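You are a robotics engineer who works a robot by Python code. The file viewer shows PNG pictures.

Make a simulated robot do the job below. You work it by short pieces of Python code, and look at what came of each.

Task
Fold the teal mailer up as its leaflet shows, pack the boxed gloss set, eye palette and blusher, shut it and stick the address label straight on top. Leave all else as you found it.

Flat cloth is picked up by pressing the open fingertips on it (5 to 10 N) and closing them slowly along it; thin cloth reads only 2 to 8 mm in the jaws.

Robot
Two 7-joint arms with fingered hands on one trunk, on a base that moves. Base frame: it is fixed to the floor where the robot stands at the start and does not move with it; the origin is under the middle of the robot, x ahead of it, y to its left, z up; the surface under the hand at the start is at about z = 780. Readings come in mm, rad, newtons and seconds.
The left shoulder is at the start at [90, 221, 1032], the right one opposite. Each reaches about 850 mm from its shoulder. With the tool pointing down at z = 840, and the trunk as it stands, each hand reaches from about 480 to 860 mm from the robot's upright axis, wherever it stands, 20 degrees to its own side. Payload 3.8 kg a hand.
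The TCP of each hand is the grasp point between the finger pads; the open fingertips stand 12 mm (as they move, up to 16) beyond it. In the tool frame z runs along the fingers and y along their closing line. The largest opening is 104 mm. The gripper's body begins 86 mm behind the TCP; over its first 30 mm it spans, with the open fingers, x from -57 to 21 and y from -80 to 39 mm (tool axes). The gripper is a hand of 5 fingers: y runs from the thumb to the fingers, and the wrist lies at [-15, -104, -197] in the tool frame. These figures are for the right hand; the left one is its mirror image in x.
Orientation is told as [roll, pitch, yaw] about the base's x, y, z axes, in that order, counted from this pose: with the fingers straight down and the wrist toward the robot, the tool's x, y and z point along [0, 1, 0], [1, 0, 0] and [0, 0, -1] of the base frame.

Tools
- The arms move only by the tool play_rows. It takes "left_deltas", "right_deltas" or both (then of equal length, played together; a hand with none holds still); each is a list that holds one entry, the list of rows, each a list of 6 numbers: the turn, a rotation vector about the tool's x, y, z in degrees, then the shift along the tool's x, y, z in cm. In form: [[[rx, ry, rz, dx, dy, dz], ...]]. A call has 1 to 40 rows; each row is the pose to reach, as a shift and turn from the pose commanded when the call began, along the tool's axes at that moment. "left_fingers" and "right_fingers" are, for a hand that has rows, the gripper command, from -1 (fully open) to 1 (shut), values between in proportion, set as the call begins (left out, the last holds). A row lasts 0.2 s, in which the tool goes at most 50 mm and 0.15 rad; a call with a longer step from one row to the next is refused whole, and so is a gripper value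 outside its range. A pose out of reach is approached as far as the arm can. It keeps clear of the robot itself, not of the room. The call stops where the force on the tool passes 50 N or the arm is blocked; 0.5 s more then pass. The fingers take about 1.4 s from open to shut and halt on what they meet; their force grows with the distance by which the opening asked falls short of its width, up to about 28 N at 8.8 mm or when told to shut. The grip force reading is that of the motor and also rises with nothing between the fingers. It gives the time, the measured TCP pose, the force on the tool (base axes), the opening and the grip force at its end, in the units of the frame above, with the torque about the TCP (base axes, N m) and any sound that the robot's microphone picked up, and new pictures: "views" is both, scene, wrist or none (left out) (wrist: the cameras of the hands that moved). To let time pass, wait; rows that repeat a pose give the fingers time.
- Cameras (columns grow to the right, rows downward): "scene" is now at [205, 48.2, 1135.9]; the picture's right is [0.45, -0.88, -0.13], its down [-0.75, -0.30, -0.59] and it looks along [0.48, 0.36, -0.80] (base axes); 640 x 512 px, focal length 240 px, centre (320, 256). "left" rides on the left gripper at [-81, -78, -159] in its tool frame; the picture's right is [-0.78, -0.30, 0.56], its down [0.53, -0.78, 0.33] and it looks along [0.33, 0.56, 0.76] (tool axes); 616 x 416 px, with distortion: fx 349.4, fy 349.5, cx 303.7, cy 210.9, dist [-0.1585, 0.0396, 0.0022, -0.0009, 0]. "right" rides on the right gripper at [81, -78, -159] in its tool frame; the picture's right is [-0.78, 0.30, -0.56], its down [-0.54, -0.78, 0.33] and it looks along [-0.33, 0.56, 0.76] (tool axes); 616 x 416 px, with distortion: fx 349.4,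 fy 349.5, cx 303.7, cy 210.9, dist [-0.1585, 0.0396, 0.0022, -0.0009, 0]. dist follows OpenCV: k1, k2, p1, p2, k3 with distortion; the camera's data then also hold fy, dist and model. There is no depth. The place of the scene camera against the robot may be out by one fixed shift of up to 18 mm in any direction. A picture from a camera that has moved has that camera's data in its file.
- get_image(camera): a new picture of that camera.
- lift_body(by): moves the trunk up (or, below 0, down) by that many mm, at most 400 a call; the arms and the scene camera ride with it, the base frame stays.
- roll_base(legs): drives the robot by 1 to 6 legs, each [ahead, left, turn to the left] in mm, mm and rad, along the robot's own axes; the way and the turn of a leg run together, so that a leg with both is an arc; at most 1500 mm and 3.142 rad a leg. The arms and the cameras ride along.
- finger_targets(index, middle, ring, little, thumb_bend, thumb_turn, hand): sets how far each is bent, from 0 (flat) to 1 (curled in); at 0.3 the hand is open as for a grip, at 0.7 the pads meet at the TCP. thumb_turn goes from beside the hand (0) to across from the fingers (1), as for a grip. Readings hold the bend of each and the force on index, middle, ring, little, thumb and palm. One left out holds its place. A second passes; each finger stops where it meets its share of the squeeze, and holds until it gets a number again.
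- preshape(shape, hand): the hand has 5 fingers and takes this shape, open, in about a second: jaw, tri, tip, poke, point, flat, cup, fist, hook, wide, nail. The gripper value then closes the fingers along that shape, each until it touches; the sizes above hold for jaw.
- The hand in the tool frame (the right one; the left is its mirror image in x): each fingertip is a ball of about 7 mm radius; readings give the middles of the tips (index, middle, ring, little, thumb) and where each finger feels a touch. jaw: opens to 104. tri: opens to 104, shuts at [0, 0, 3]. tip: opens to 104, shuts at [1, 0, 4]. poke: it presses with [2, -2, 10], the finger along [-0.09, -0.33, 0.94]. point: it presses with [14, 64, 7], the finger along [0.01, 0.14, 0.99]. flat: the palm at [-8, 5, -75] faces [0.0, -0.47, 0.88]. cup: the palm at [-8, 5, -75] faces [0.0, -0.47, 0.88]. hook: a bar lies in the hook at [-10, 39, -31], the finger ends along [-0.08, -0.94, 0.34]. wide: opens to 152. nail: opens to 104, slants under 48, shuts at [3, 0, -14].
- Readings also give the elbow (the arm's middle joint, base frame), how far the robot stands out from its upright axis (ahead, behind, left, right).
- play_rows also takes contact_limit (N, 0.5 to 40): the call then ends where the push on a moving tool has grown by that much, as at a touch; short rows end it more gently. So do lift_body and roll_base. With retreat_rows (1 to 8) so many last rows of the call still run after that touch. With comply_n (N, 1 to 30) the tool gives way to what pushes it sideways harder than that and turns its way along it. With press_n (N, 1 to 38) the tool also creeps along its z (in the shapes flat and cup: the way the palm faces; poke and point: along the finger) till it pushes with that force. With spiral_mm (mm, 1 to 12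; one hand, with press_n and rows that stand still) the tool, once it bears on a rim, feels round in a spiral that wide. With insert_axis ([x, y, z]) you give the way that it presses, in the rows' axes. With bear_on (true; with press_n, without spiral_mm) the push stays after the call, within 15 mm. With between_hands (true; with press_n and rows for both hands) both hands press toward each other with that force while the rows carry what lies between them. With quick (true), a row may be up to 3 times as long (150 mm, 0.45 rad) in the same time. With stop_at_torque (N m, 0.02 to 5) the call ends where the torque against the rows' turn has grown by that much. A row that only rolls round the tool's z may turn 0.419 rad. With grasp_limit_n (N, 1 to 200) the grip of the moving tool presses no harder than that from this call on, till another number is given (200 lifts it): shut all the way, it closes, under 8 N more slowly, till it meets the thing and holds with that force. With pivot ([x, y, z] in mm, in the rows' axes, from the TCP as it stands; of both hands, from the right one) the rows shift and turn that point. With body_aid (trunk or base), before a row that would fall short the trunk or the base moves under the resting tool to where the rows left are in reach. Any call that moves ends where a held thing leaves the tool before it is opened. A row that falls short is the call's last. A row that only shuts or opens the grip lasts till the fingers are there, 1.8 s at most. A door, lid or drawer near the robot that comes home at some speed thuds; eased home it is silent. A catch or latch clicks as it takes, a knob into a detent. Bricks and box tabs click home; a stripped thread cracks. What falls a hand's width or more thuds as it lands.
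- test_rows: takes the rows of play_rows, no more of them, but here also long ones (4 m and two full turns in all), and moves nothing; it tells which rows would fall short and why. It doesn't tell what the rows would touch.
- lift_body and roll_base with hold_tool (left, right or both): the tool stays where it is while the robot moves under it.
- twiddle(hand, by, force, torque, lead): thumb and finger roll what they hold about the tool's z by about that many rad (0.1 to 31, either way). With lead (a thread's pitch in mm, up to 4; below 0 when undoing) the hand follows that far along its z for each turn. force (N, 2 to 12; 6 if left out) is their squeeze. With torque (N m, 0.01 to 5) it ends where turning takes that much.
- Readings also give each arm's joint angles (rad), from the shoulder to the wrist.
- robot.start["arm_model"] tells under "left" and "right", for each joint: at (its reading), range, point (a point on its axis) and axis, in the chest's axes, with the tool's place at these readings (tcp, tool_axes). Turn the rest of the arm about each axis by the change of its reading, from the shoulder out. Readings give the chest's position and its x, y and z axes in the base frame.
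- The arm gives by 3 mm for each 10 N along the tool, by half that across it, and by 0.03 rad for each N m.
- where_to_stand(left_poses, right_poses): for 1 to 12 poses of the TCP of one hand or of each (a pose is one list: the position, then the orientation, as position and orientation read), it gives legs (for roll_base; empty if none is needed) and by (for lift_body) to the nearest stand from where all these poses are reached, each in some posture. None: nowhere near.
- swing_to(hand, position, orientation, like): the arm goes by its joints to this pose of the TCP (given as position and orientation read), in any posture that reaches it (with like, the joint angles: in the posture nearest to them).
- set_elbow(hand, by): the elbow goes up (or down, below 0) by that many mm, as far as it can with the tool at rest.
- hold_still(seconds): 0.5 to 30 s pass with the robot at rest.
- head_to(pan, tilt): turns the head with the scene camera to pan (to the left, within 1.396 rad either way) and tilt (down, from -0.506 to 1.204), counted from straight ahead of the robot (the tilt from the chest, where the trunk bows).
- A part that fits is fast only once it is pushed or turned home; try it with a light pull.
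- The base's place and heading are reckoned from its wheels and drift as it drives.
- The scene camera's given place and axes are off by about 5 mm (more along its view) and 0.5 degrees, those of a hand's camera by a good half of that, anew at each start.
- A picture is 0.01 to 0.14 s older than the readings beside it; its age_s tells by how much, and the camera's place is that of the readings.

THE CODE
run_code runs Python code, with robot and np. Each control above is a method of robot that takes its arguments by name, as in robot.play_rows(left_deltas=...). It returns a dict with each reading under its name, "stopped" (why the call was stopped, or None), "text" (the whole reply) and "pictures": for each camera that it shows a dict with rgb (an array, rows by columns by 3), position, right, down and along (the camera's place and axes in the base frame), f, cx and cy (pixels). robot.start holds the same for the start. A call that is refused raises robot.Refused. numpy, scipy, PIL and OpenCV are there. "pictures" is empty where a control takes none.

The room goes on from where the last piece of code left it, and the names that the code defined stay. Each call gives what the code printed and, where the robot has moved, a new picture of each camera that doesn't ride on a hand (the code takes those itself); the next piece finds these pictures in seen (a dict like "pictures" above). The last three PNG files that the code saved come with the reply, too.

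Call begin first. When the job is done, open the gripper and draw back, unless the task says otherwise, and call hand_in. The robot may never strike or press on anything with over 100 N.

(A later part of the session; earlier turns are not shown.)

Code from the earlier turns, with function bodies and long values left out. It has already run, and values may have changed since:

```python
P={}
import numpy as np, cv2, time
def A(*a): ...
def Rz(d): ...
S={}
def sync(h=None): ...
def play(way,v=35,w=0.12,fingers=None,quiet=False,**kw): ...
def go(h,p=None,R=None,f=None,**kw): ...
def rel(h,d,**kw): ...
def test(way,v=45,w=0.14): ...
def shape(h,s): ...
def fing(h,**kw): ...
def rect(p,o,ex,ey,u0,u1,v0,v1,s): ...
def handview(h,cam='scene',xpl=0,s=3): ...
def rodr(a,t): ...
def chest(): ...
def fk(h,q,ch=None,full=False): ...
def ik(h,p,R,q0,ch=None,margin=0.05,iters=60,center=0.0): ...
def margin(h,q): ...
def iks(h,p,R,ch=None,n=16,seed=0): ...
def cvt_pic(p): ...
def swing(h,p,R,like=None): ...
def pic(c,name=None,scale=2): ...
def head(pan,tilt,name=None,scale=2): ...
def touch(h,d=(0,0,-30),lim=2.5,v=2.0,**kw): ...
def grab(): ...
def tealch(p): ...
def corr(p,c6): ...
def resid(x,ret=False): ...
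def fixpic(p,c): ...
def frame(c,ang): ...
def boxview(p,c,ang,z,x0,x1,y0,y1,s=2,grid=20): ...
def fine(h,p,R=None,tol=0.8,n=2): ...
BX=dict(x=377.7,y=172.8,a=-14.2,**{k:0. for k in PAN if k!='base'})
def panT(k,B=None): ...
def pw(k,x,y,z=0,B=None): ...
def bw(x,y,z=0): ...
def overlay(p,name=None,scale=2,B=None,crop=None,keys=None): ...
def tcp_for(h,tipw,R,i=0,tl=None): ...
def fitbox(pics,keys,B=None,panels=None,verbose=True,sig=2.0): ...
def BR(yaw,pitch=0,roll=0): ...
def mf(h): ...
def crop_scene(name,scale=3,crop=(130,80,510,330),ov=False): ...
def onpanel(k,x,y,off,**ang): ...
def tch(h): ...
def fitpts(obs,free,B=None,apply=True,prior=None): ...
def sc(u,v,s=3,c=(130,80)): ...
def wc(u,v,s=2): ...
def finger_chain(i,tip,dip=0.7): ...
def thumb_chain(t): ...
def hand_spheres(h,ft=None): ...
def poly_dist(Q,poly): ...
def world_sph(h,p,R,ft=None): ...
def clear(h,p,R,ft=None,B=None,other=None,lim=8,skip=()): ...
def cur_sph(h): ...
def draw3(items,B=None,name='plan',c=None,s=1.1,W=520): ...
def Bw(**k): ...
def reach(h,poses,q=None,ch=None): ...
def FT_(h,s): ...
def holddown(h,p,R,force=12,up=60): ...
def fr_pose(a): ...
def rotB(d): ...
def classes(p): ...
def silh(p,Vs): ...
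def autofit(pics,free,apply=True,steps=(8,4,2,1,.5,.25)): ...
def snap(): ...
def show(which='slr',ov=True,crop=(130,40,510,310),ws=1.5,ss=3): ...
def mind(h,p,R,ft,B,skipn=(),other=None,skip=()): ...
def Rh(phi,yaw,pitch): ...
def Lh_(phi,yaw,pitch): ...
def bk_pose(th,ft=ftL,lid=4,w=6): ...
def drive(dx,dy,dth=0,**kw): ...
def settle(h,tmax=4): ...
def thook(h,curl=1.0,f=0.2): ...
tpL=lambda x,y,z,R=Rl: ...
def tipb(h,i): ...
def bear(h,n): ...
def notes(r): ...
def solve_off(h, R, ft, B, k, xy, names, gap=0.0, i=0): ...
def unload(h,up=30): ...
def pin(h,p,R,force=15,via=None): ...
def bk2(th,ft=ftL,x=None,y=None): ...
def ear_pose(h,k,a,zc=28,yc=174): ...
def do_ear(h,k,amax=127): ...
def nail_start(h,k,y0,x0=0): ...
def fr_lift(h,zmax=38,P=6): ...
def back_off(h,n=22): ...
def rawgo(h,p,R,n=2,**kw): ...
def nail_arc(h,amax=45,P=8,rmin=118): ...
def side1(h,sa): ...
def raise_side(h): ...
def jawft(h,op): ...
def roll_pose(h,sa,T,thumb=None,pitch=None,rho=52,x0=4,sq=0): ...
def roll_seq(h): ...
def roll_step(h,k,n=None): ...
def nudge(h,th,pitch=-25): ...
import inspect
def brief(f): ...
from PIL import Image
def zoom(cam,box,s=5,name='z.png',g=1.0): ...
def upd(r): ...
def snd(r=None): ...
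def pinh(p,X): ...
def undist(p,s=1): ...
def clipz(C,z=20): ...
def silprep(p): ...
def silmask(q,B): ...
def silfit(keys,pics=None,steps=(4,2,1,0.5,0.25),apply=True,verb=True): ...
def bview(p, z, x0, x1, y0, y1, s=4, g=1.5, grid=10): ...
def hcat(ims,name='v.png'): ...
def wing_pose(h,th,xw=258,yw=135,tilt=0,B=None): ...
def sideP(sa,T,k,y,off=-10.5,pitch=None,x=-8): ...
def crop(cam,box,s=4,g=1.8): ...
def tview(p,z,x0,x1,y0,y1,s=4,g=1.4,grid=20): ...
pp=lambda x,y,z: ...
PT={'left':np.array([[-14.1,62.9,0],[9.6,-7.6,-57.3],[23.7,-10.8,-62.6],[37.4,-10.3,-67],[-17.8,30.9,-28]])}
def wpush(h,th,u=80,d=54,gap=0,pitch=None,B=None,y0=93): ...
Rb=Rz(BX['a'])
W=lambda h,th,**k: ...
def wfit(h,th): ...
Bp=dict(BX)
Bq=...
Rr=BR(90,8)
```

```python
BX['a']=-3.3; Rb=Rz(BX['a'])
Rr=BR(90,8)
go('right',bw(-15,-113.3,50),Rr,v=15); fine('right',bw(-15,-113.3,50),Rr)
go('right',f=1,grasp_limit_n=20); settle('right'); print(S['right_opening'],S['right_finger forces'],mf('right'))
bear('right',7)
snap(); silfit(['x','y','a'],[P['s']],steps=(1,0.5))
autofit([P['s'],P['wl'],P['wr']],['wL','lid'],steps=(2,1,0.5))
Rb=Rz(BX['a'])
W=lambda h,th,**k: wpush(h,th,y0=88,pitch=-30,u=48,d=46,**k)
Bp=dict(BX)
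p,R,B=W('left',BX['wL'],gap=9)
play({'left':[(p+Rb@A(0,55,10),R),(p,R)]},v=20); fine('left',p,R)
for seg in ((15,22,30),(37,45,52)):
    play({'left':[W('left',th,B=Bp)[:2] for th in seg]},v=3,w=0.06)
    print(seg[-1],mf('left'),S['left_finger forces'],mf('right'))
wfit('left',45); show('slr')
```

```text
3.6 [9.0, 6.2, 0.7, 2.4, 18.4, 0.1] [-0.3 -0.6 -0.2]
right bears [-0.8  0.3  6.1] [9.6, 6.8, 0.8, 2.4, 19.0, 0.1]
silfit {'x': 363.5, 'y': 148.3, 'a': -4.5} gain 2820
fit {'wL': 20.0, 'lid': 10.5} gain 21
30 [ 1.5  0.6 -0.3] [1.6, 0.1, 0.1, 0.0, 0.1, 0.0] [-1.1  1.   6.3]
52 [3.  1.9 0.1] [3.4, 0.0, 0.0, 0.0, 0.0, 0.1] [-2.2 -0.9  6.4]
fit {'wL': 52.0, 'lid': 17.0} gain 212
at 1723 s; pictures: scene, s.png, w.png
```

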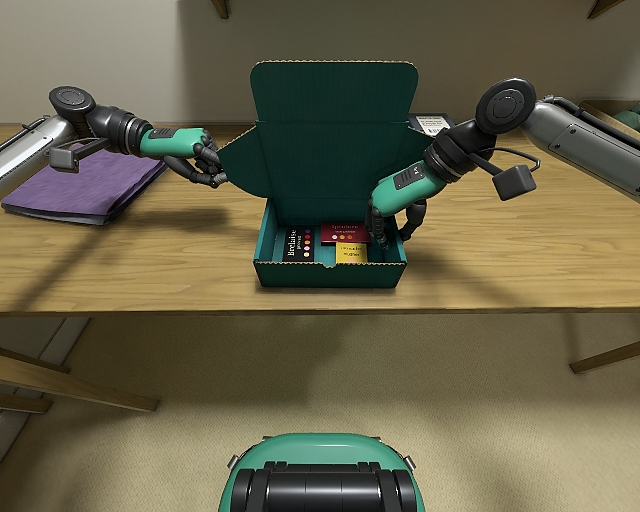

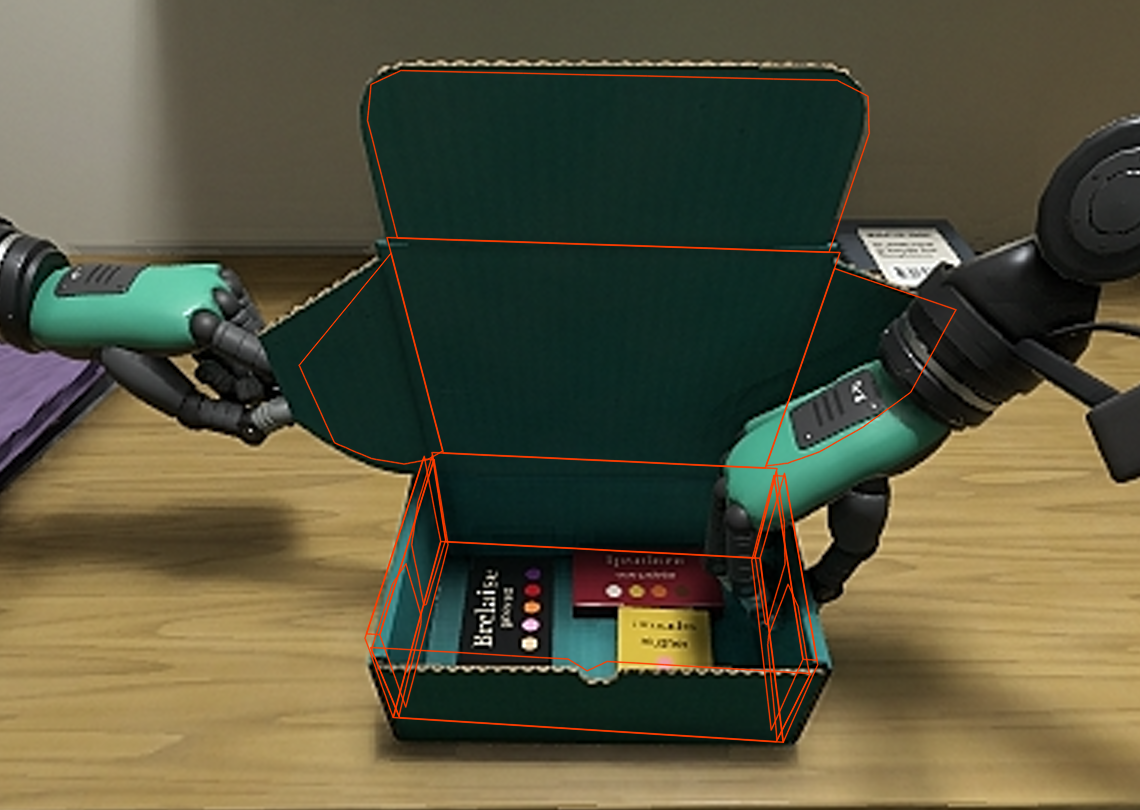

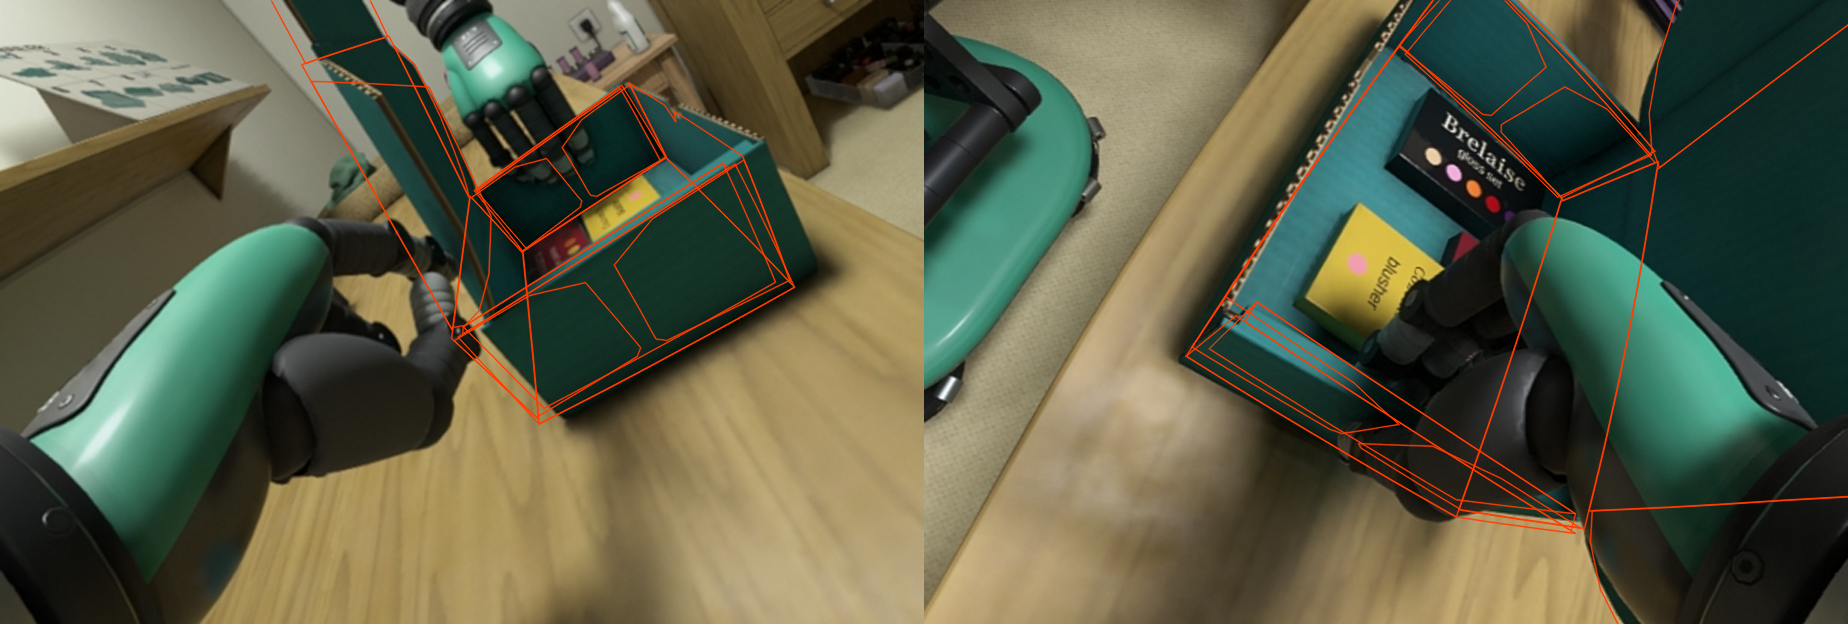

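```python
play({'left':[W('left',th,B=Bp,gap=g)[:2] for th,g in ((45,2),(35,4),(25,8))]},v=5,w=0.06)
rel('left',Rb@A(3,55,5),v=15)
go('right',f=1-44/52); settle('right'); sync('right') if len(inspect.signature(sync).parameters) else sync()
rel('right',(0,0,90),v=15)
go('right',f=1-60/52,grasp_limit_n=200); settle('right')
fing('right',index=1,middle=1,ring=1,little=1); settle('right')
TP={'right':np.array(S['right_fingertips'])}; TP['left']=TP['right']*[-1,1,1]; print(TP['right'].round(0))
BX.update(x=357,y=147,a=-1.5,lid=12,wL=25); snap()
silfit(['x','y','a','lid'],[P['s']],steps=(2,1,0.5))
autofit([P['s'],P['wl'],P['wr']],['wL','lid'],steps=(2,1,0.5))
show('slr')
for yaw in (0,20,40):
    Rp=BR(yaw,0); pp_=tcp_for('right',bw(-38,6,8),Rp,tl=TP['right'][4])
    print(yaw,clear('right',pp_,Rp,ft=TP['right'],B=Bw(lid=20,wL=128),lim=25,skip=('base',)),test({'right':[(pp_+A(0,0,115),Rp),(pp_,Rp)]}).split('\n')[0][:100])
```

```text
!! right off by 4.1 mm 0.005 rad
[[  6.  -5. -58.]
 [-10.  -7. -58.]
 [-24. -10. -63.]
 [-36. -10. -67.]
 [ -0. -39.   3.]]
silfit {'x': 361.5, 'y': 148, 'a': -2.9, 'lid': 9.5} gain 6600
fit {'wL': 15.5, 'lid': 10.5} gain 741
0 th3/table:4 th2/table:19 every row is in reach
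20 th3/table:4 th2/table:19 every row is in reach
40 th3/table:4 th2/table:19 palm/wL:20 idx1/wL:21 mid1/wL:24 every row is in reach
at 1737 s; pictures: scene, s.png, w.png
```

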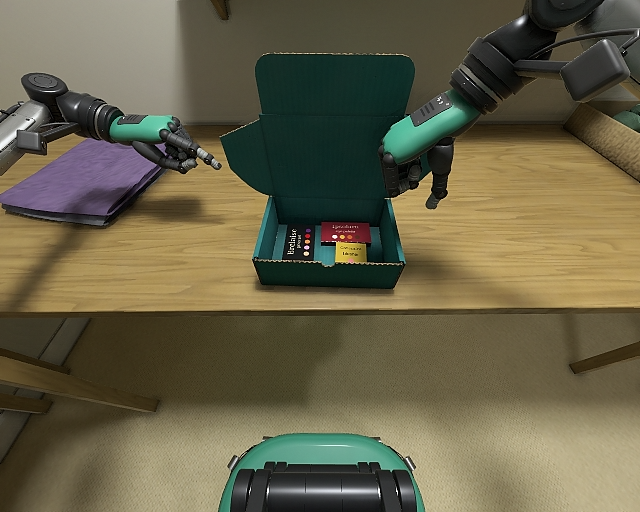

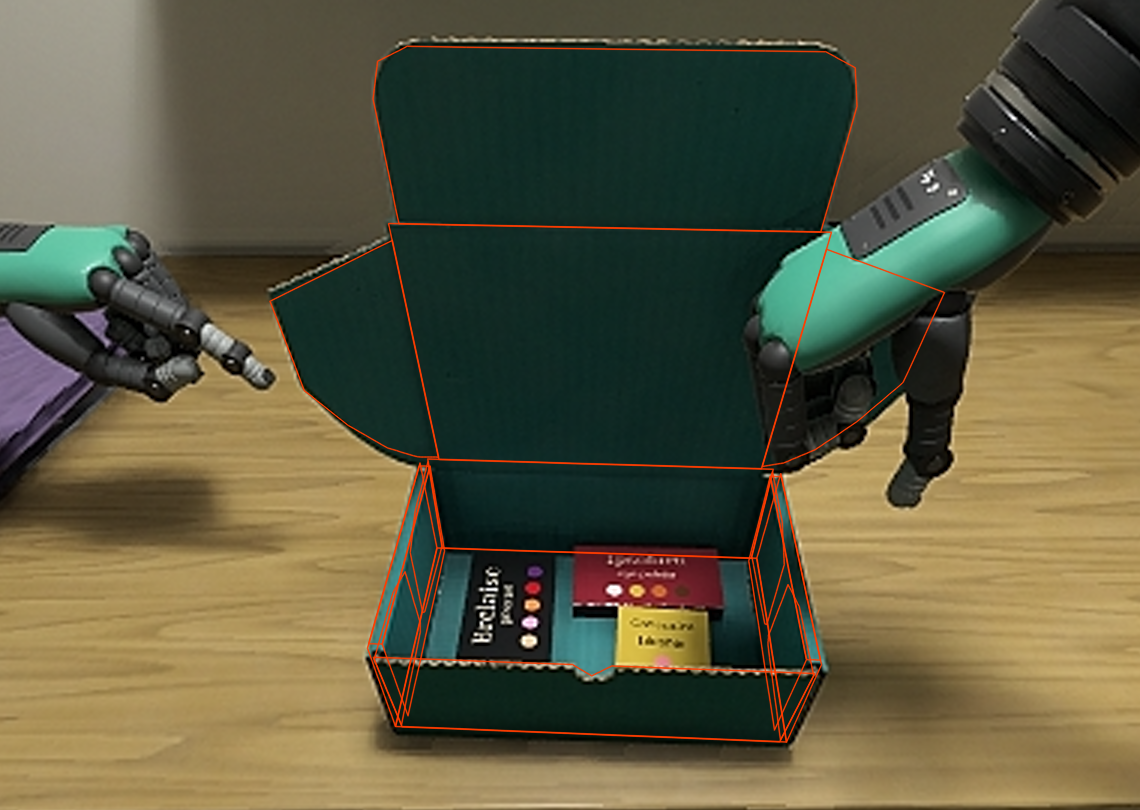

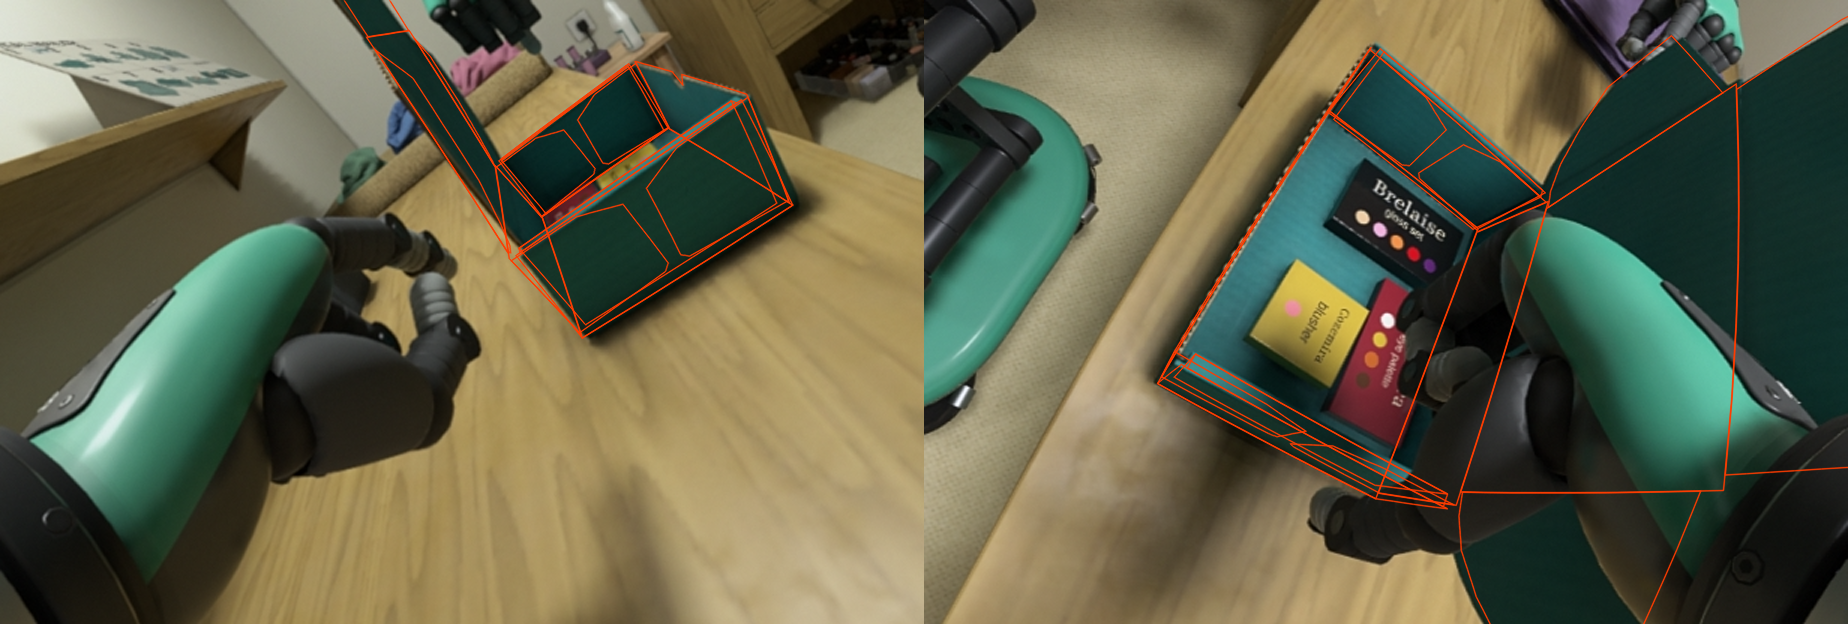

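```python
Rb=Rz(BX['a'])
Rp=BR(20,0); pp_=tcp_for('right',bw(-38,6,8),Rp,tl=TP['right'][4])
play({'right':[(bw(-20,-70,140),BR(55,0)),(pp_+A(-8,0,125),Rp),(pp_+A(0,0,95),Rp)]},v=30); fine('right',pp_+A(0,0,90),Rp)
go('right',pp_+A(0,0,40),Rp,v=12); fine('right',pp_+A(0,0,35),Rp); print(tipb('right',4))
go('right',pp_+A(0,0,2),Rp,v=5); bear('right',22); print(tipb('right',4))
Bp=dict(BX)
p,R,B=W('left',BX['wL'],gap=9)
play({'left':[(p+Rb@A(0,55,10),R),(p,R)]},v=20); fine('left',p,R)
for seg in ((15,22,30),(37,44),(50,56),(62,68)):
    Bq=dict(Bp); Bq['lid']+=min(5,max(0,(seg[-1]-30)*0.2))
    play({'left':[W('left',th,B=Bq)[:2] for th in seg]},v=3,w=0.06)
    F=mf('left'); print(seg[-1],F,S['left_finger forces'],tipb('left',0),mf('right'),tipb('right',4))
    if np.linalg.norm(F)>6: break
BX['lid']=18; wfit('left',seg[-1]-10); show('slr')
```

```text
[-38.5   5.3  44.3]
right bears [ 0.7  1.1 20.6] [0.0, 0.1, 0.0, 0.1, 20.5, 0.1]
[-37.4   7.    7.6]
30 [ 1.7  0.5 -0. ] [1.6, 0.0, 0.0, 0.2, 0.0, 0.1] [ 62.  150.4 120.3] [ 1.1  0.9 20.8] [-37.6   6.8   7.6]
44 [2.5 3.2 0.1] [3.0, 0.0, 0.0, 0.0, 0.1, 0.0] [ 50.3 147.4 119.2] [ 1.   0.9 20.4] [-37.5   6.9   7.6]
56 [2.1 1.9 0.1] [3.0, 0.1, 0.0, 0.0, 0.0, 0.1] [ 42.  141.1 116.5] [ 0.8  1.2 20.9] [-37.6   6.8   7.6]
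68 [1.9 2.2 0.6] [2.8, 0.0, 0.0, 0.1, 0.0, 0.0] [ 36.8 133.3 114.8] [ 0.9  1.6 20.9] [-37.7   6.8   7.6]
fit {'wL': 64.5, 'lid': 17.5} gain 124
at 1761 s; pictures: scene, s.png, w.png
```

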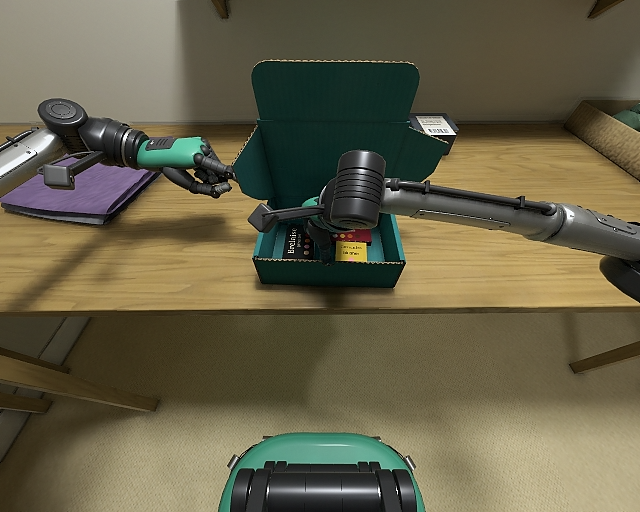

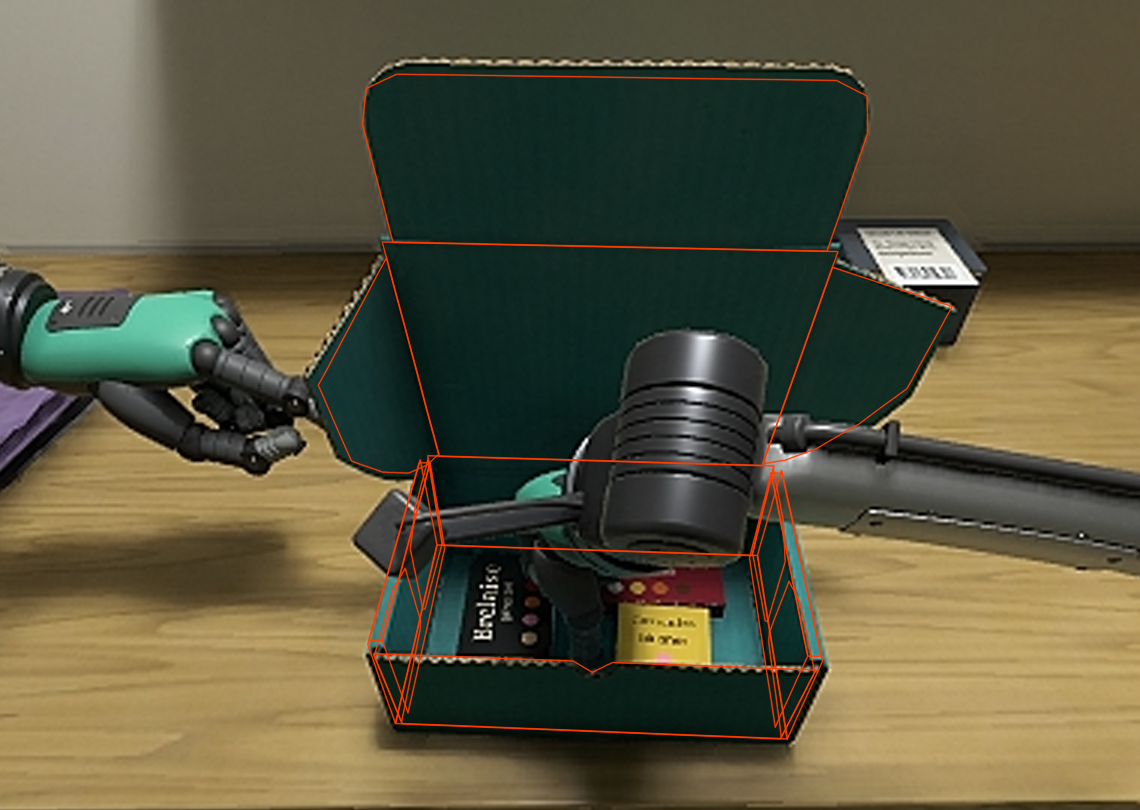

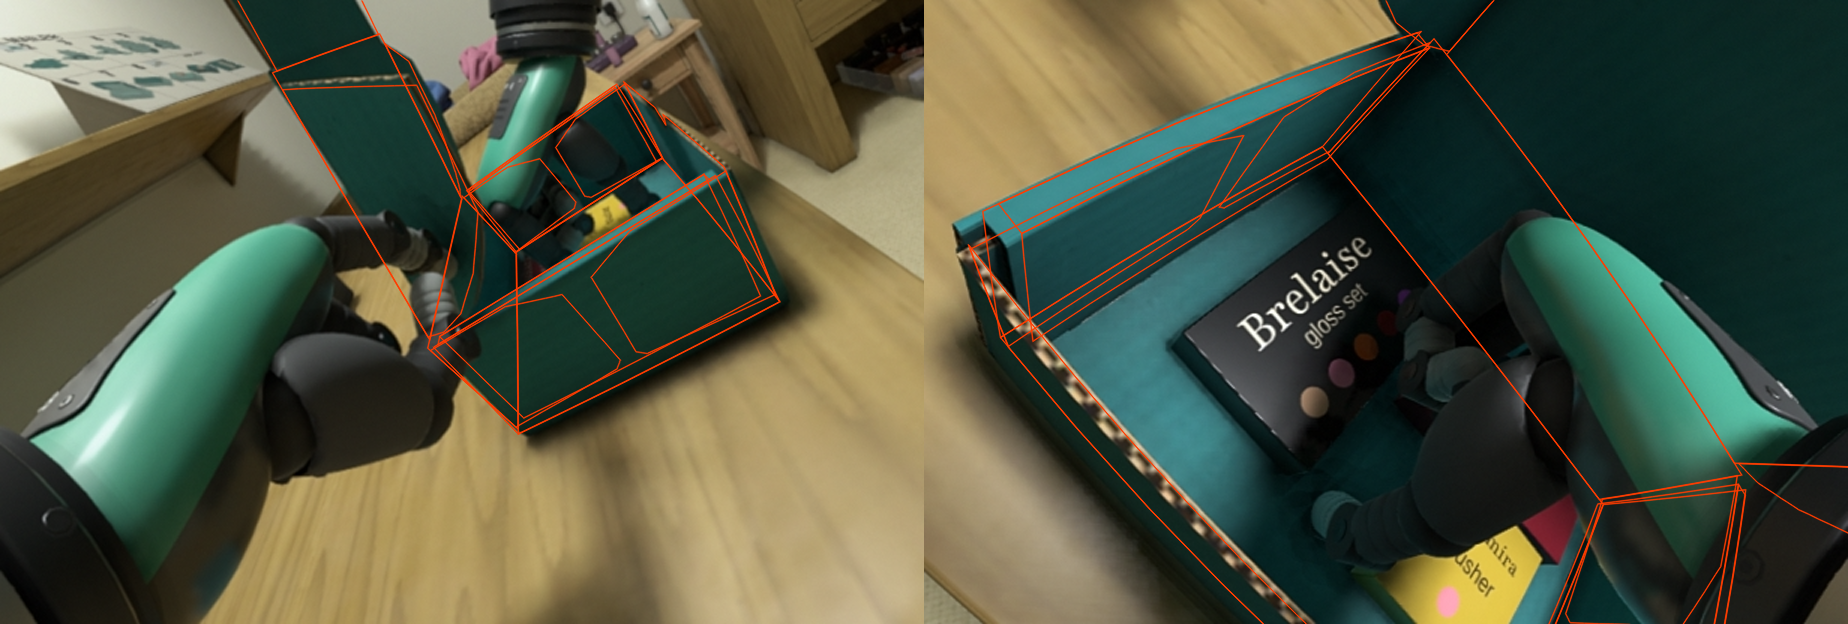

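```python
oth=cur_sph('right')
Bq=dict(Bp); Bq['lid']=15
for th in (90,110,128):
    p,R,B=W('left',th,B=Bq); print(th,clear('left',p,R,ft=PT['left'],B=B,other=oth,lim=14))
for seg,ld in (((74,80,86),15),((92,98,104),13)):
    Bq['lid']=ld
    play({'left':[W('left',th,B=Bq)[:2] for th in seg]},v=3,w=0.06)
    F=mf('left'); print(seg[-1],F,S['left_finger forces'],tipb('left',0),mf('right'))
    if np.linalg.norm(F)>6: break
BX['lid']=13; BX['flap']=-3; wfit('left',seg[-1]-3); show('slr')
```

```text
90 idx3/wL:1 idx2/wL:10
110 idx3/wL:1 idx2/wL:9
128 idx3/wL:1 idx2/wL:8 idx3/other:palm:34
86 [1.  2.5 0.6] [2.5, 0.0, 0.0, 0.1, 0.1, 0.0] [ 29.3 119.7 114.1] [ 0.8  1.2 20.4]
104 [ 0.3  3.  -0. ] [2.5, 0.0, 0.0, 0.1, 0.0, 0.0] [ 27.1 106.9 114.8] [ 1.3  1.5 22.5]
fit {'wL': 105.0, 'lid': 12.5} gain 102
at 1767 s; pictures: scene, s.png, w.png
```

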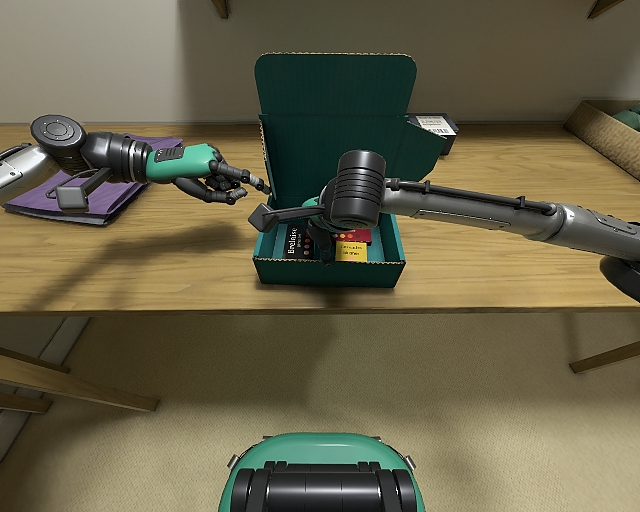

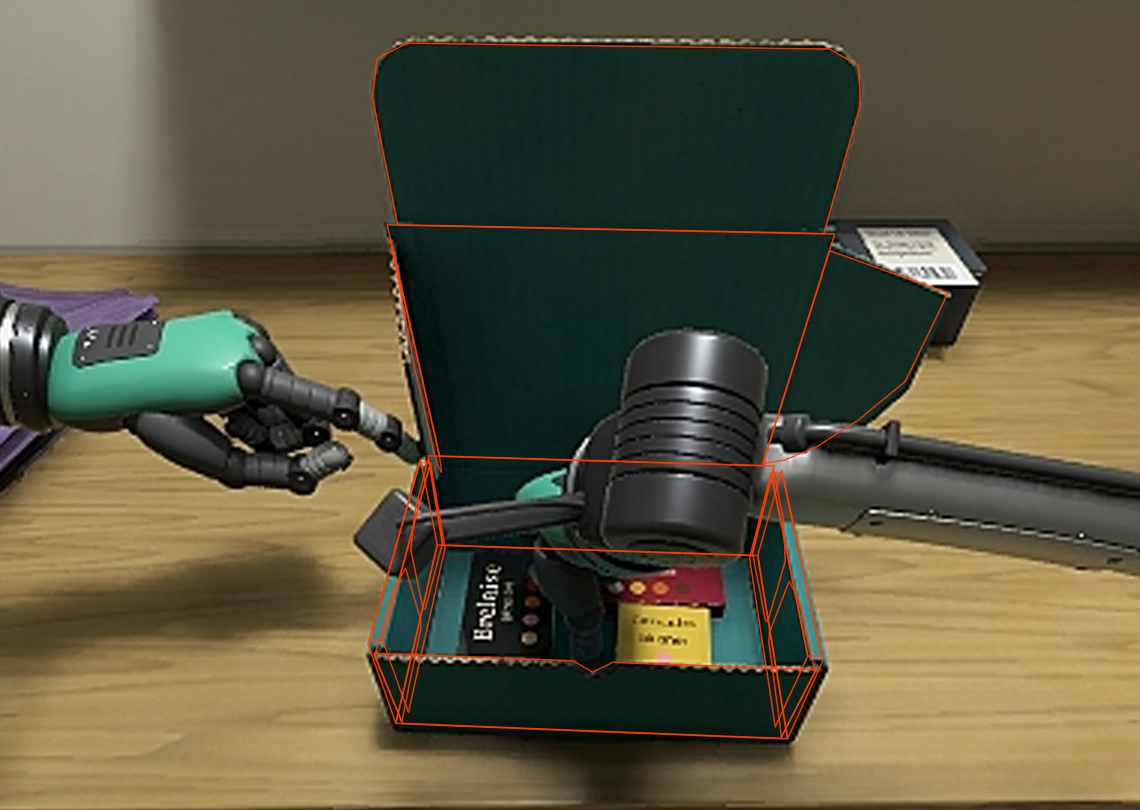

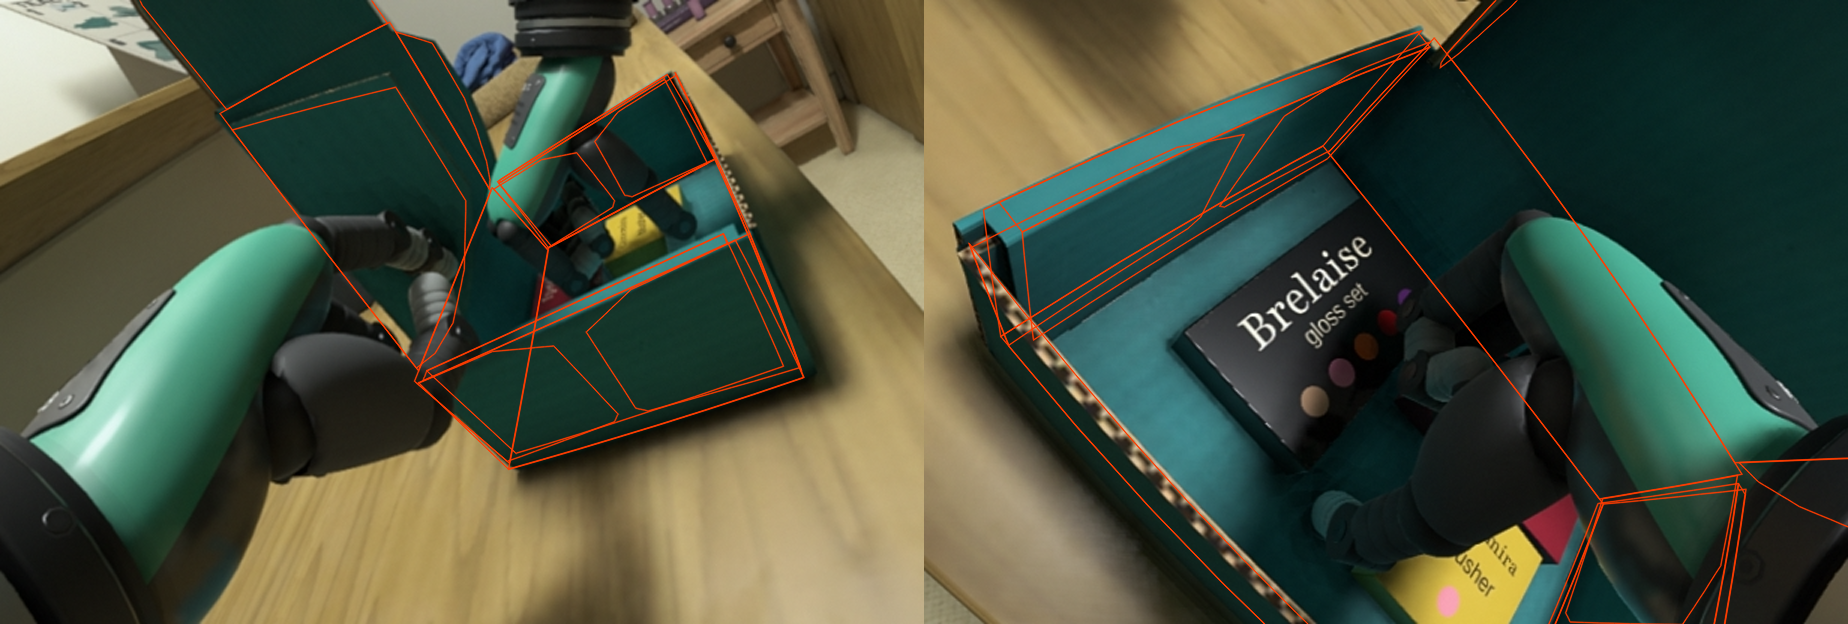

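```python
W2=lambda h,th,**k: wpush(h,th,y0=88,pitch=-30,u=53,d=45,**k)
for seg,ld in (((110,),10),((116,),8),((122,),6),((125,),5)):
    Bq['lid']=ld
    play({'left':[W2('left',th,B=Bq)[:2] for th in seg]},v=3,w=0.06)
    F=mf('left'); print(seg[-1],F,S['left_finger forces'],tipb('left',0),mf('right'))
BX['lid']=6; wfit('left',122); show('sl'); Image.open('s.png').save('s1.png')
Bq['lid']=7
play({'left':[W2('left',th,B=Bq,gap=g)[:2] for th,g in ((115,1),(105,2),(95,3),(85,5),(78,12))]},v=4,w=0.06)
print(mf('left'))
rel('left',Rb@A(-5,35,15),v=15)
wfit('left',86); show('slr')
```

```text
110 [-0.5  2.2 -0.9] [2.1, 0.0, 0.0, 0.0, 0.0, 0.0] [ 30.1  99.9 123.6] [ 1.4  0.9 22.1]
116 [-0.5  1.8 -0.6] [2.1, 0.1, 0.0, 0.0, 0.0, 0.0] [ 35.5  94.7 126.3] [ 1.3  1.  22.1]
122 [-0.1  2.3 -0.3] [2.3, 0.1, 0.0, 0.0, 0.0, 0.0] [ 36.2  89.3 126.8] [ 0.6  1.3 21.9]
125 [-0.2  2.4  0. ] [2.1, 0.1, 0.0, 0.1, 0.1, 0.0] [ 40.   87.  129.3] [ 1.   1.4 22.3]
fit {'wL': 118.0, 'lid': 2.5} gain 73
[-0.3 -0.1 -0.2]
fit {'wL': 96.5, 'lid': 3.5} gain 233
at 1779 s; pictures: scene, s1.png, s.png, w.png
```

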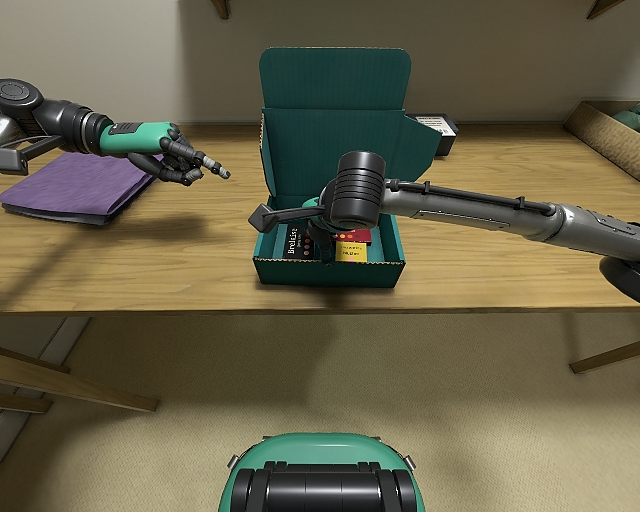

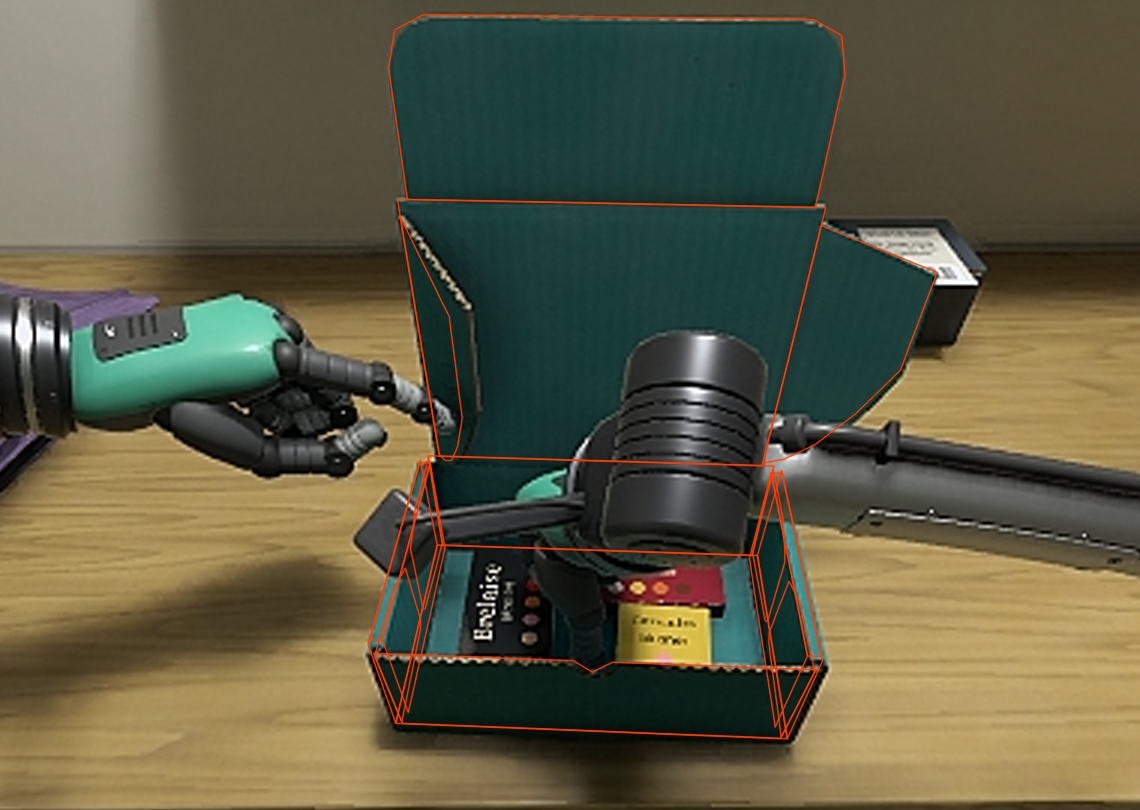

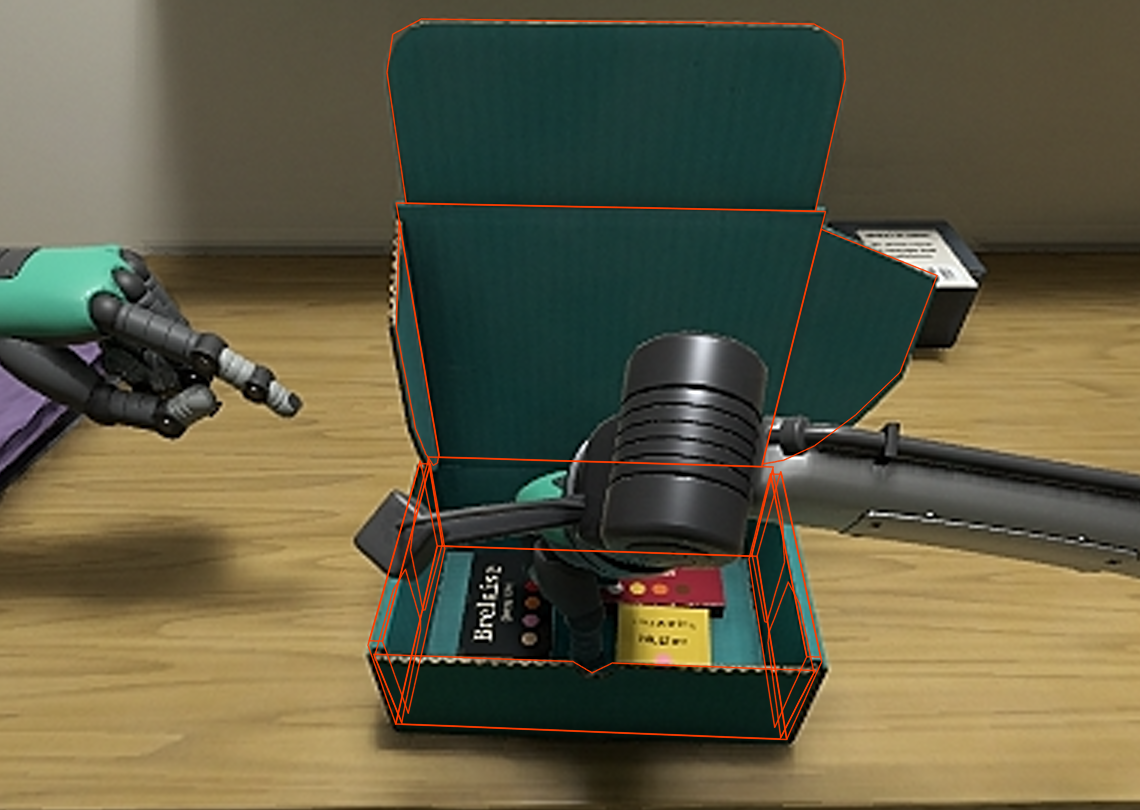

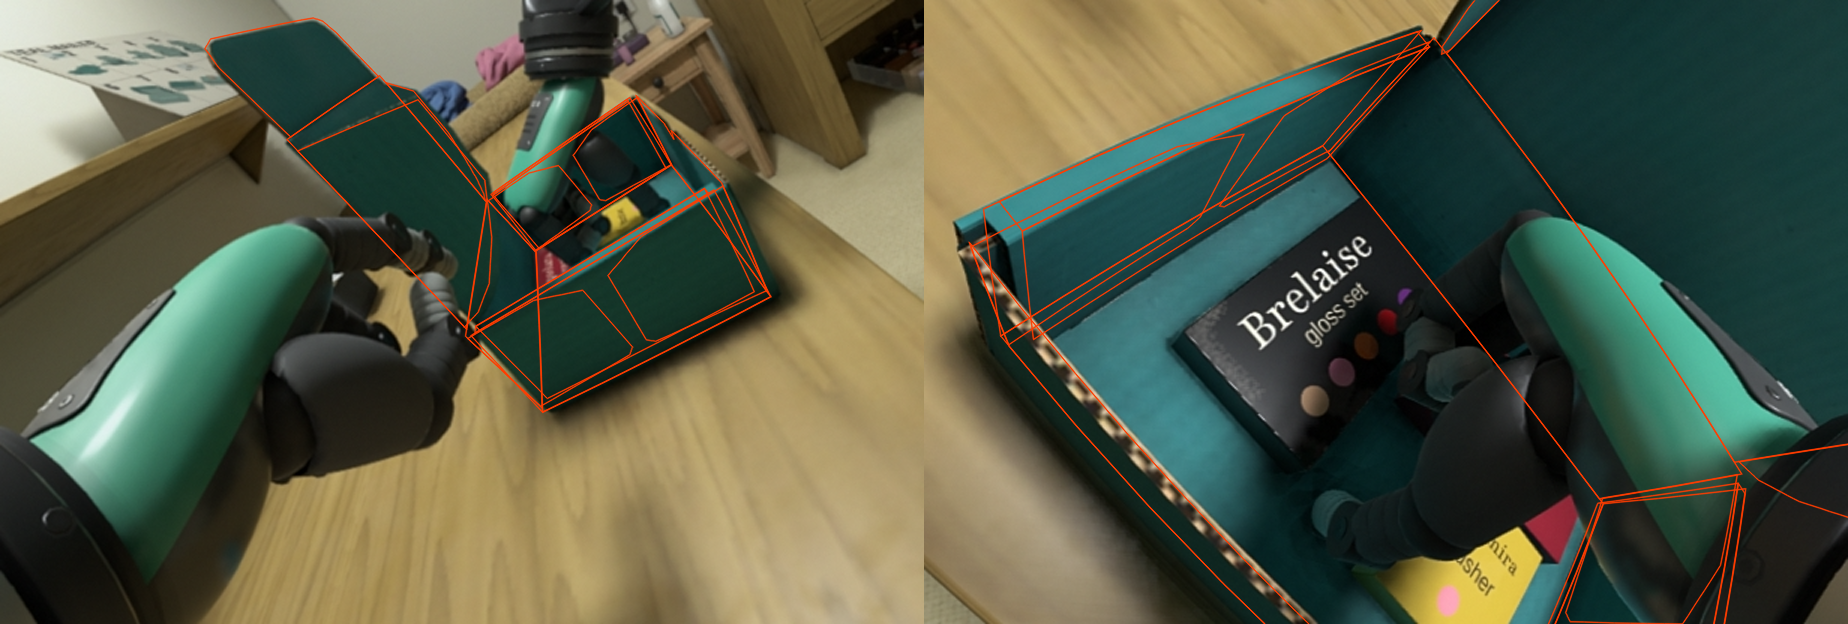

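```python
BX['wL']=95
unload('right',30); 
play({'right':[(pp_+A(-5,0,125),Rp),(bw(-25,-150,150),BR(55,0)),(bw(-20,-250,140),BR(80,-20))]},v=30)
shape('right','point'); settle('right')
play({'left':[(bw(-40,200,150),BR(-60,-10))]},v=30)
shape('left','jaw'); go('left',f=1-60/52); settle('left'); fing('left',index=1,middle=1,ring=1,little=1); settle('left')
TP['left']=np.array(S['left_fingertips']); print(TP['left'].round(0))
snap(); silfit(['x','y','a'],[P['s']],steps=(1,0.5)); autofit([P['s'],P['wl'],P['wr']],['wR','lid'],steps=(2,1,0.5)); Rb=Rz(BX['a'])
Rp=BR(-20,0); pp_=tcp_for('left',bw(-38,6,8),Rp,tl=TP['left'][4])
way=[(bw(-55,110,150),BR(-45,0)),(pp_+A(-15,0,130),Rp),(pp_+A(0,0,95),Rp)]
for p,R in way+[(pp_,Rp)]: print(clear('left',p,R,ft=TP['left'],lim=30,skip=('base',)))
print(test({'left':way+[(pp_,Rp)]}).split('\n')[0])
p,R,B=W('right',BX['wR'],gap=9)
print(test({'right':[(p+Rb@A(0,-55,10),R),(p,R)]+[W('right',th)[:2] for th in (20,45,70,90,110,125)]}).split('\n')[0])
show('s')
```

```text
!! right off by 4.1 mm 0.008 rad
  !! right off by 4.2 mm 0.006 rad
[[ -6.  -6. -57.]
 [ 10.  -8. -58.]
 [ 25.  -9. -64.]
 [ 36. -10. -67.]
 [ -0. -38.   3.]]
silfit {'x': 359.5, 'y': 147, 'a': -2.5} gain 656
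fit {'wR': 0.0, 'lid': 3.5} gain 94



th3/table:4 th2/table:19
every row is in reach
every row is in reach
at 1798 s; pictures: scene, s.png
```

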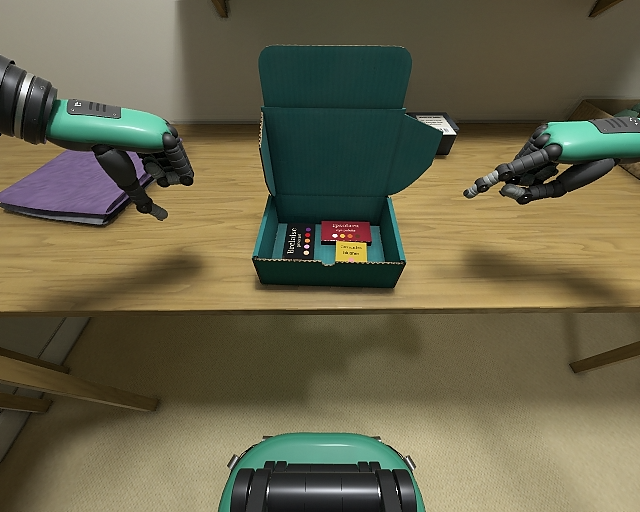

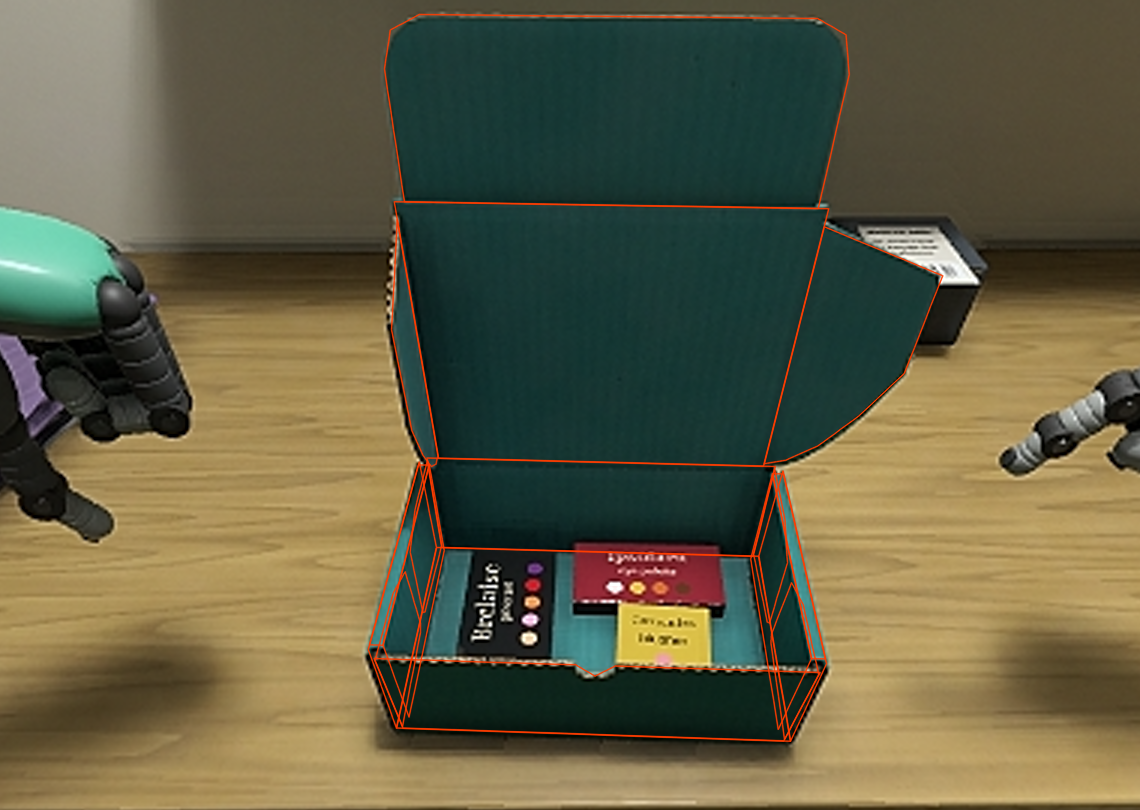

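```python
play({'left':way},v=30); fine('left',pp_+A(0,0,90),Rp)
go('left',pp_+A(0,0,40),Rp,v=12); fine('left',pp_+A(0,0,35),Rp); print(tipb('left',4))
go('left',pp_+A(0,0,2),Rp,v=5); bear('left',22); print(tipb('left',4))
Bp=dict(BX); Bq=dict(Bp)
p,R,B=W('right',0,gap=12)
play({'right':[(p+Rb@A(-70,-65,10),R),(p+Rb@A(0,-55,10),R),(p,R)]},v=25); fine('right',p,R)
print(mf('right'))
for seg,ld in (((0,8,15),3.5),((22,30),5),((37,44),7),((50,56),8),((62,68),9),((74,80,86),9),((92,98),8)):
    Bq['lid']=ld
    play({'right':[W('right',th,B=Bq)[:2] for th in seg]},v=3,w=0.06)
    F=mf('right'); print(seg[-1],F,S['right_finger forces'],tipb('right',0),mf('left'))
    if np.linalg.norm(F)>6: break
BX['lid']=9; wfit('right',seg[-1]); show('slr')
```

```text
!! left off by 5.2 mm 0.005 rad
[-39.1   5.   43.2]
left bears [ 0.2 -1.7 21.7] [0.0, 0.1, 0.1, 0.1, 21.3, 0.0]
[-39.6   5.3   8.8]
  !! right off by 3.9 mm 0.006 rad
[ 0.1 -0.1 -0.4]
15 [ 0.9 -0.  -0.3] [1.0, 0.1, 0.0, 0.1, 0.1, 0.1] [  79.5 -153.7  121.3] [ 0.2 -1.4 20.7]
30 [ 1.9 -0.7 -0.4] [1.9, 0.0, 0.0, 0.0, 0.1, 0.0] [  68.5 -150.1  124.9] [ 0.3 -1.7 21. ]
44 [ 2.8 -1.9 -0.7] [3.3, 0.1, 0.1, 0.1, 0.1, 0.0] [  56.2 -146.1  123. ] [ 0.7 -1.3 21.6]
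56 [ 2.1 -2.7 -1. ] [2.9, 0.1, 0.1, 0.1, 0.1, 0.0] [  47.2 -138.7  121.7] [ 0.6 -1.6 21.4]
68 [ 1.8 -2.8 -0.1] [3.1, 0.0, 0.0, 0.0, 0.0, 0.0] [  38.8 -131.8  120.2] [ 0.4 -1.7 21.2]
86 [ 0.6 -1.8  0.9] [2.5, 0.0, 0.0, 0.0, 0.0, 0.0] [  34.  -118.4  120.4] [ 0.5 -0.9 21.1]
98 [-0.5 -2.1  0.9] [2.3, 0.1, 0.1, 0.0, 0.0, 0.0] [  31.5 -109.   123.4] [ 0.4 -1.3 21.2]
fit {'wR': 100.0, 'lid': 13.0} gain 31
at 1831 s; pictures: scene, s.png, w.png
```

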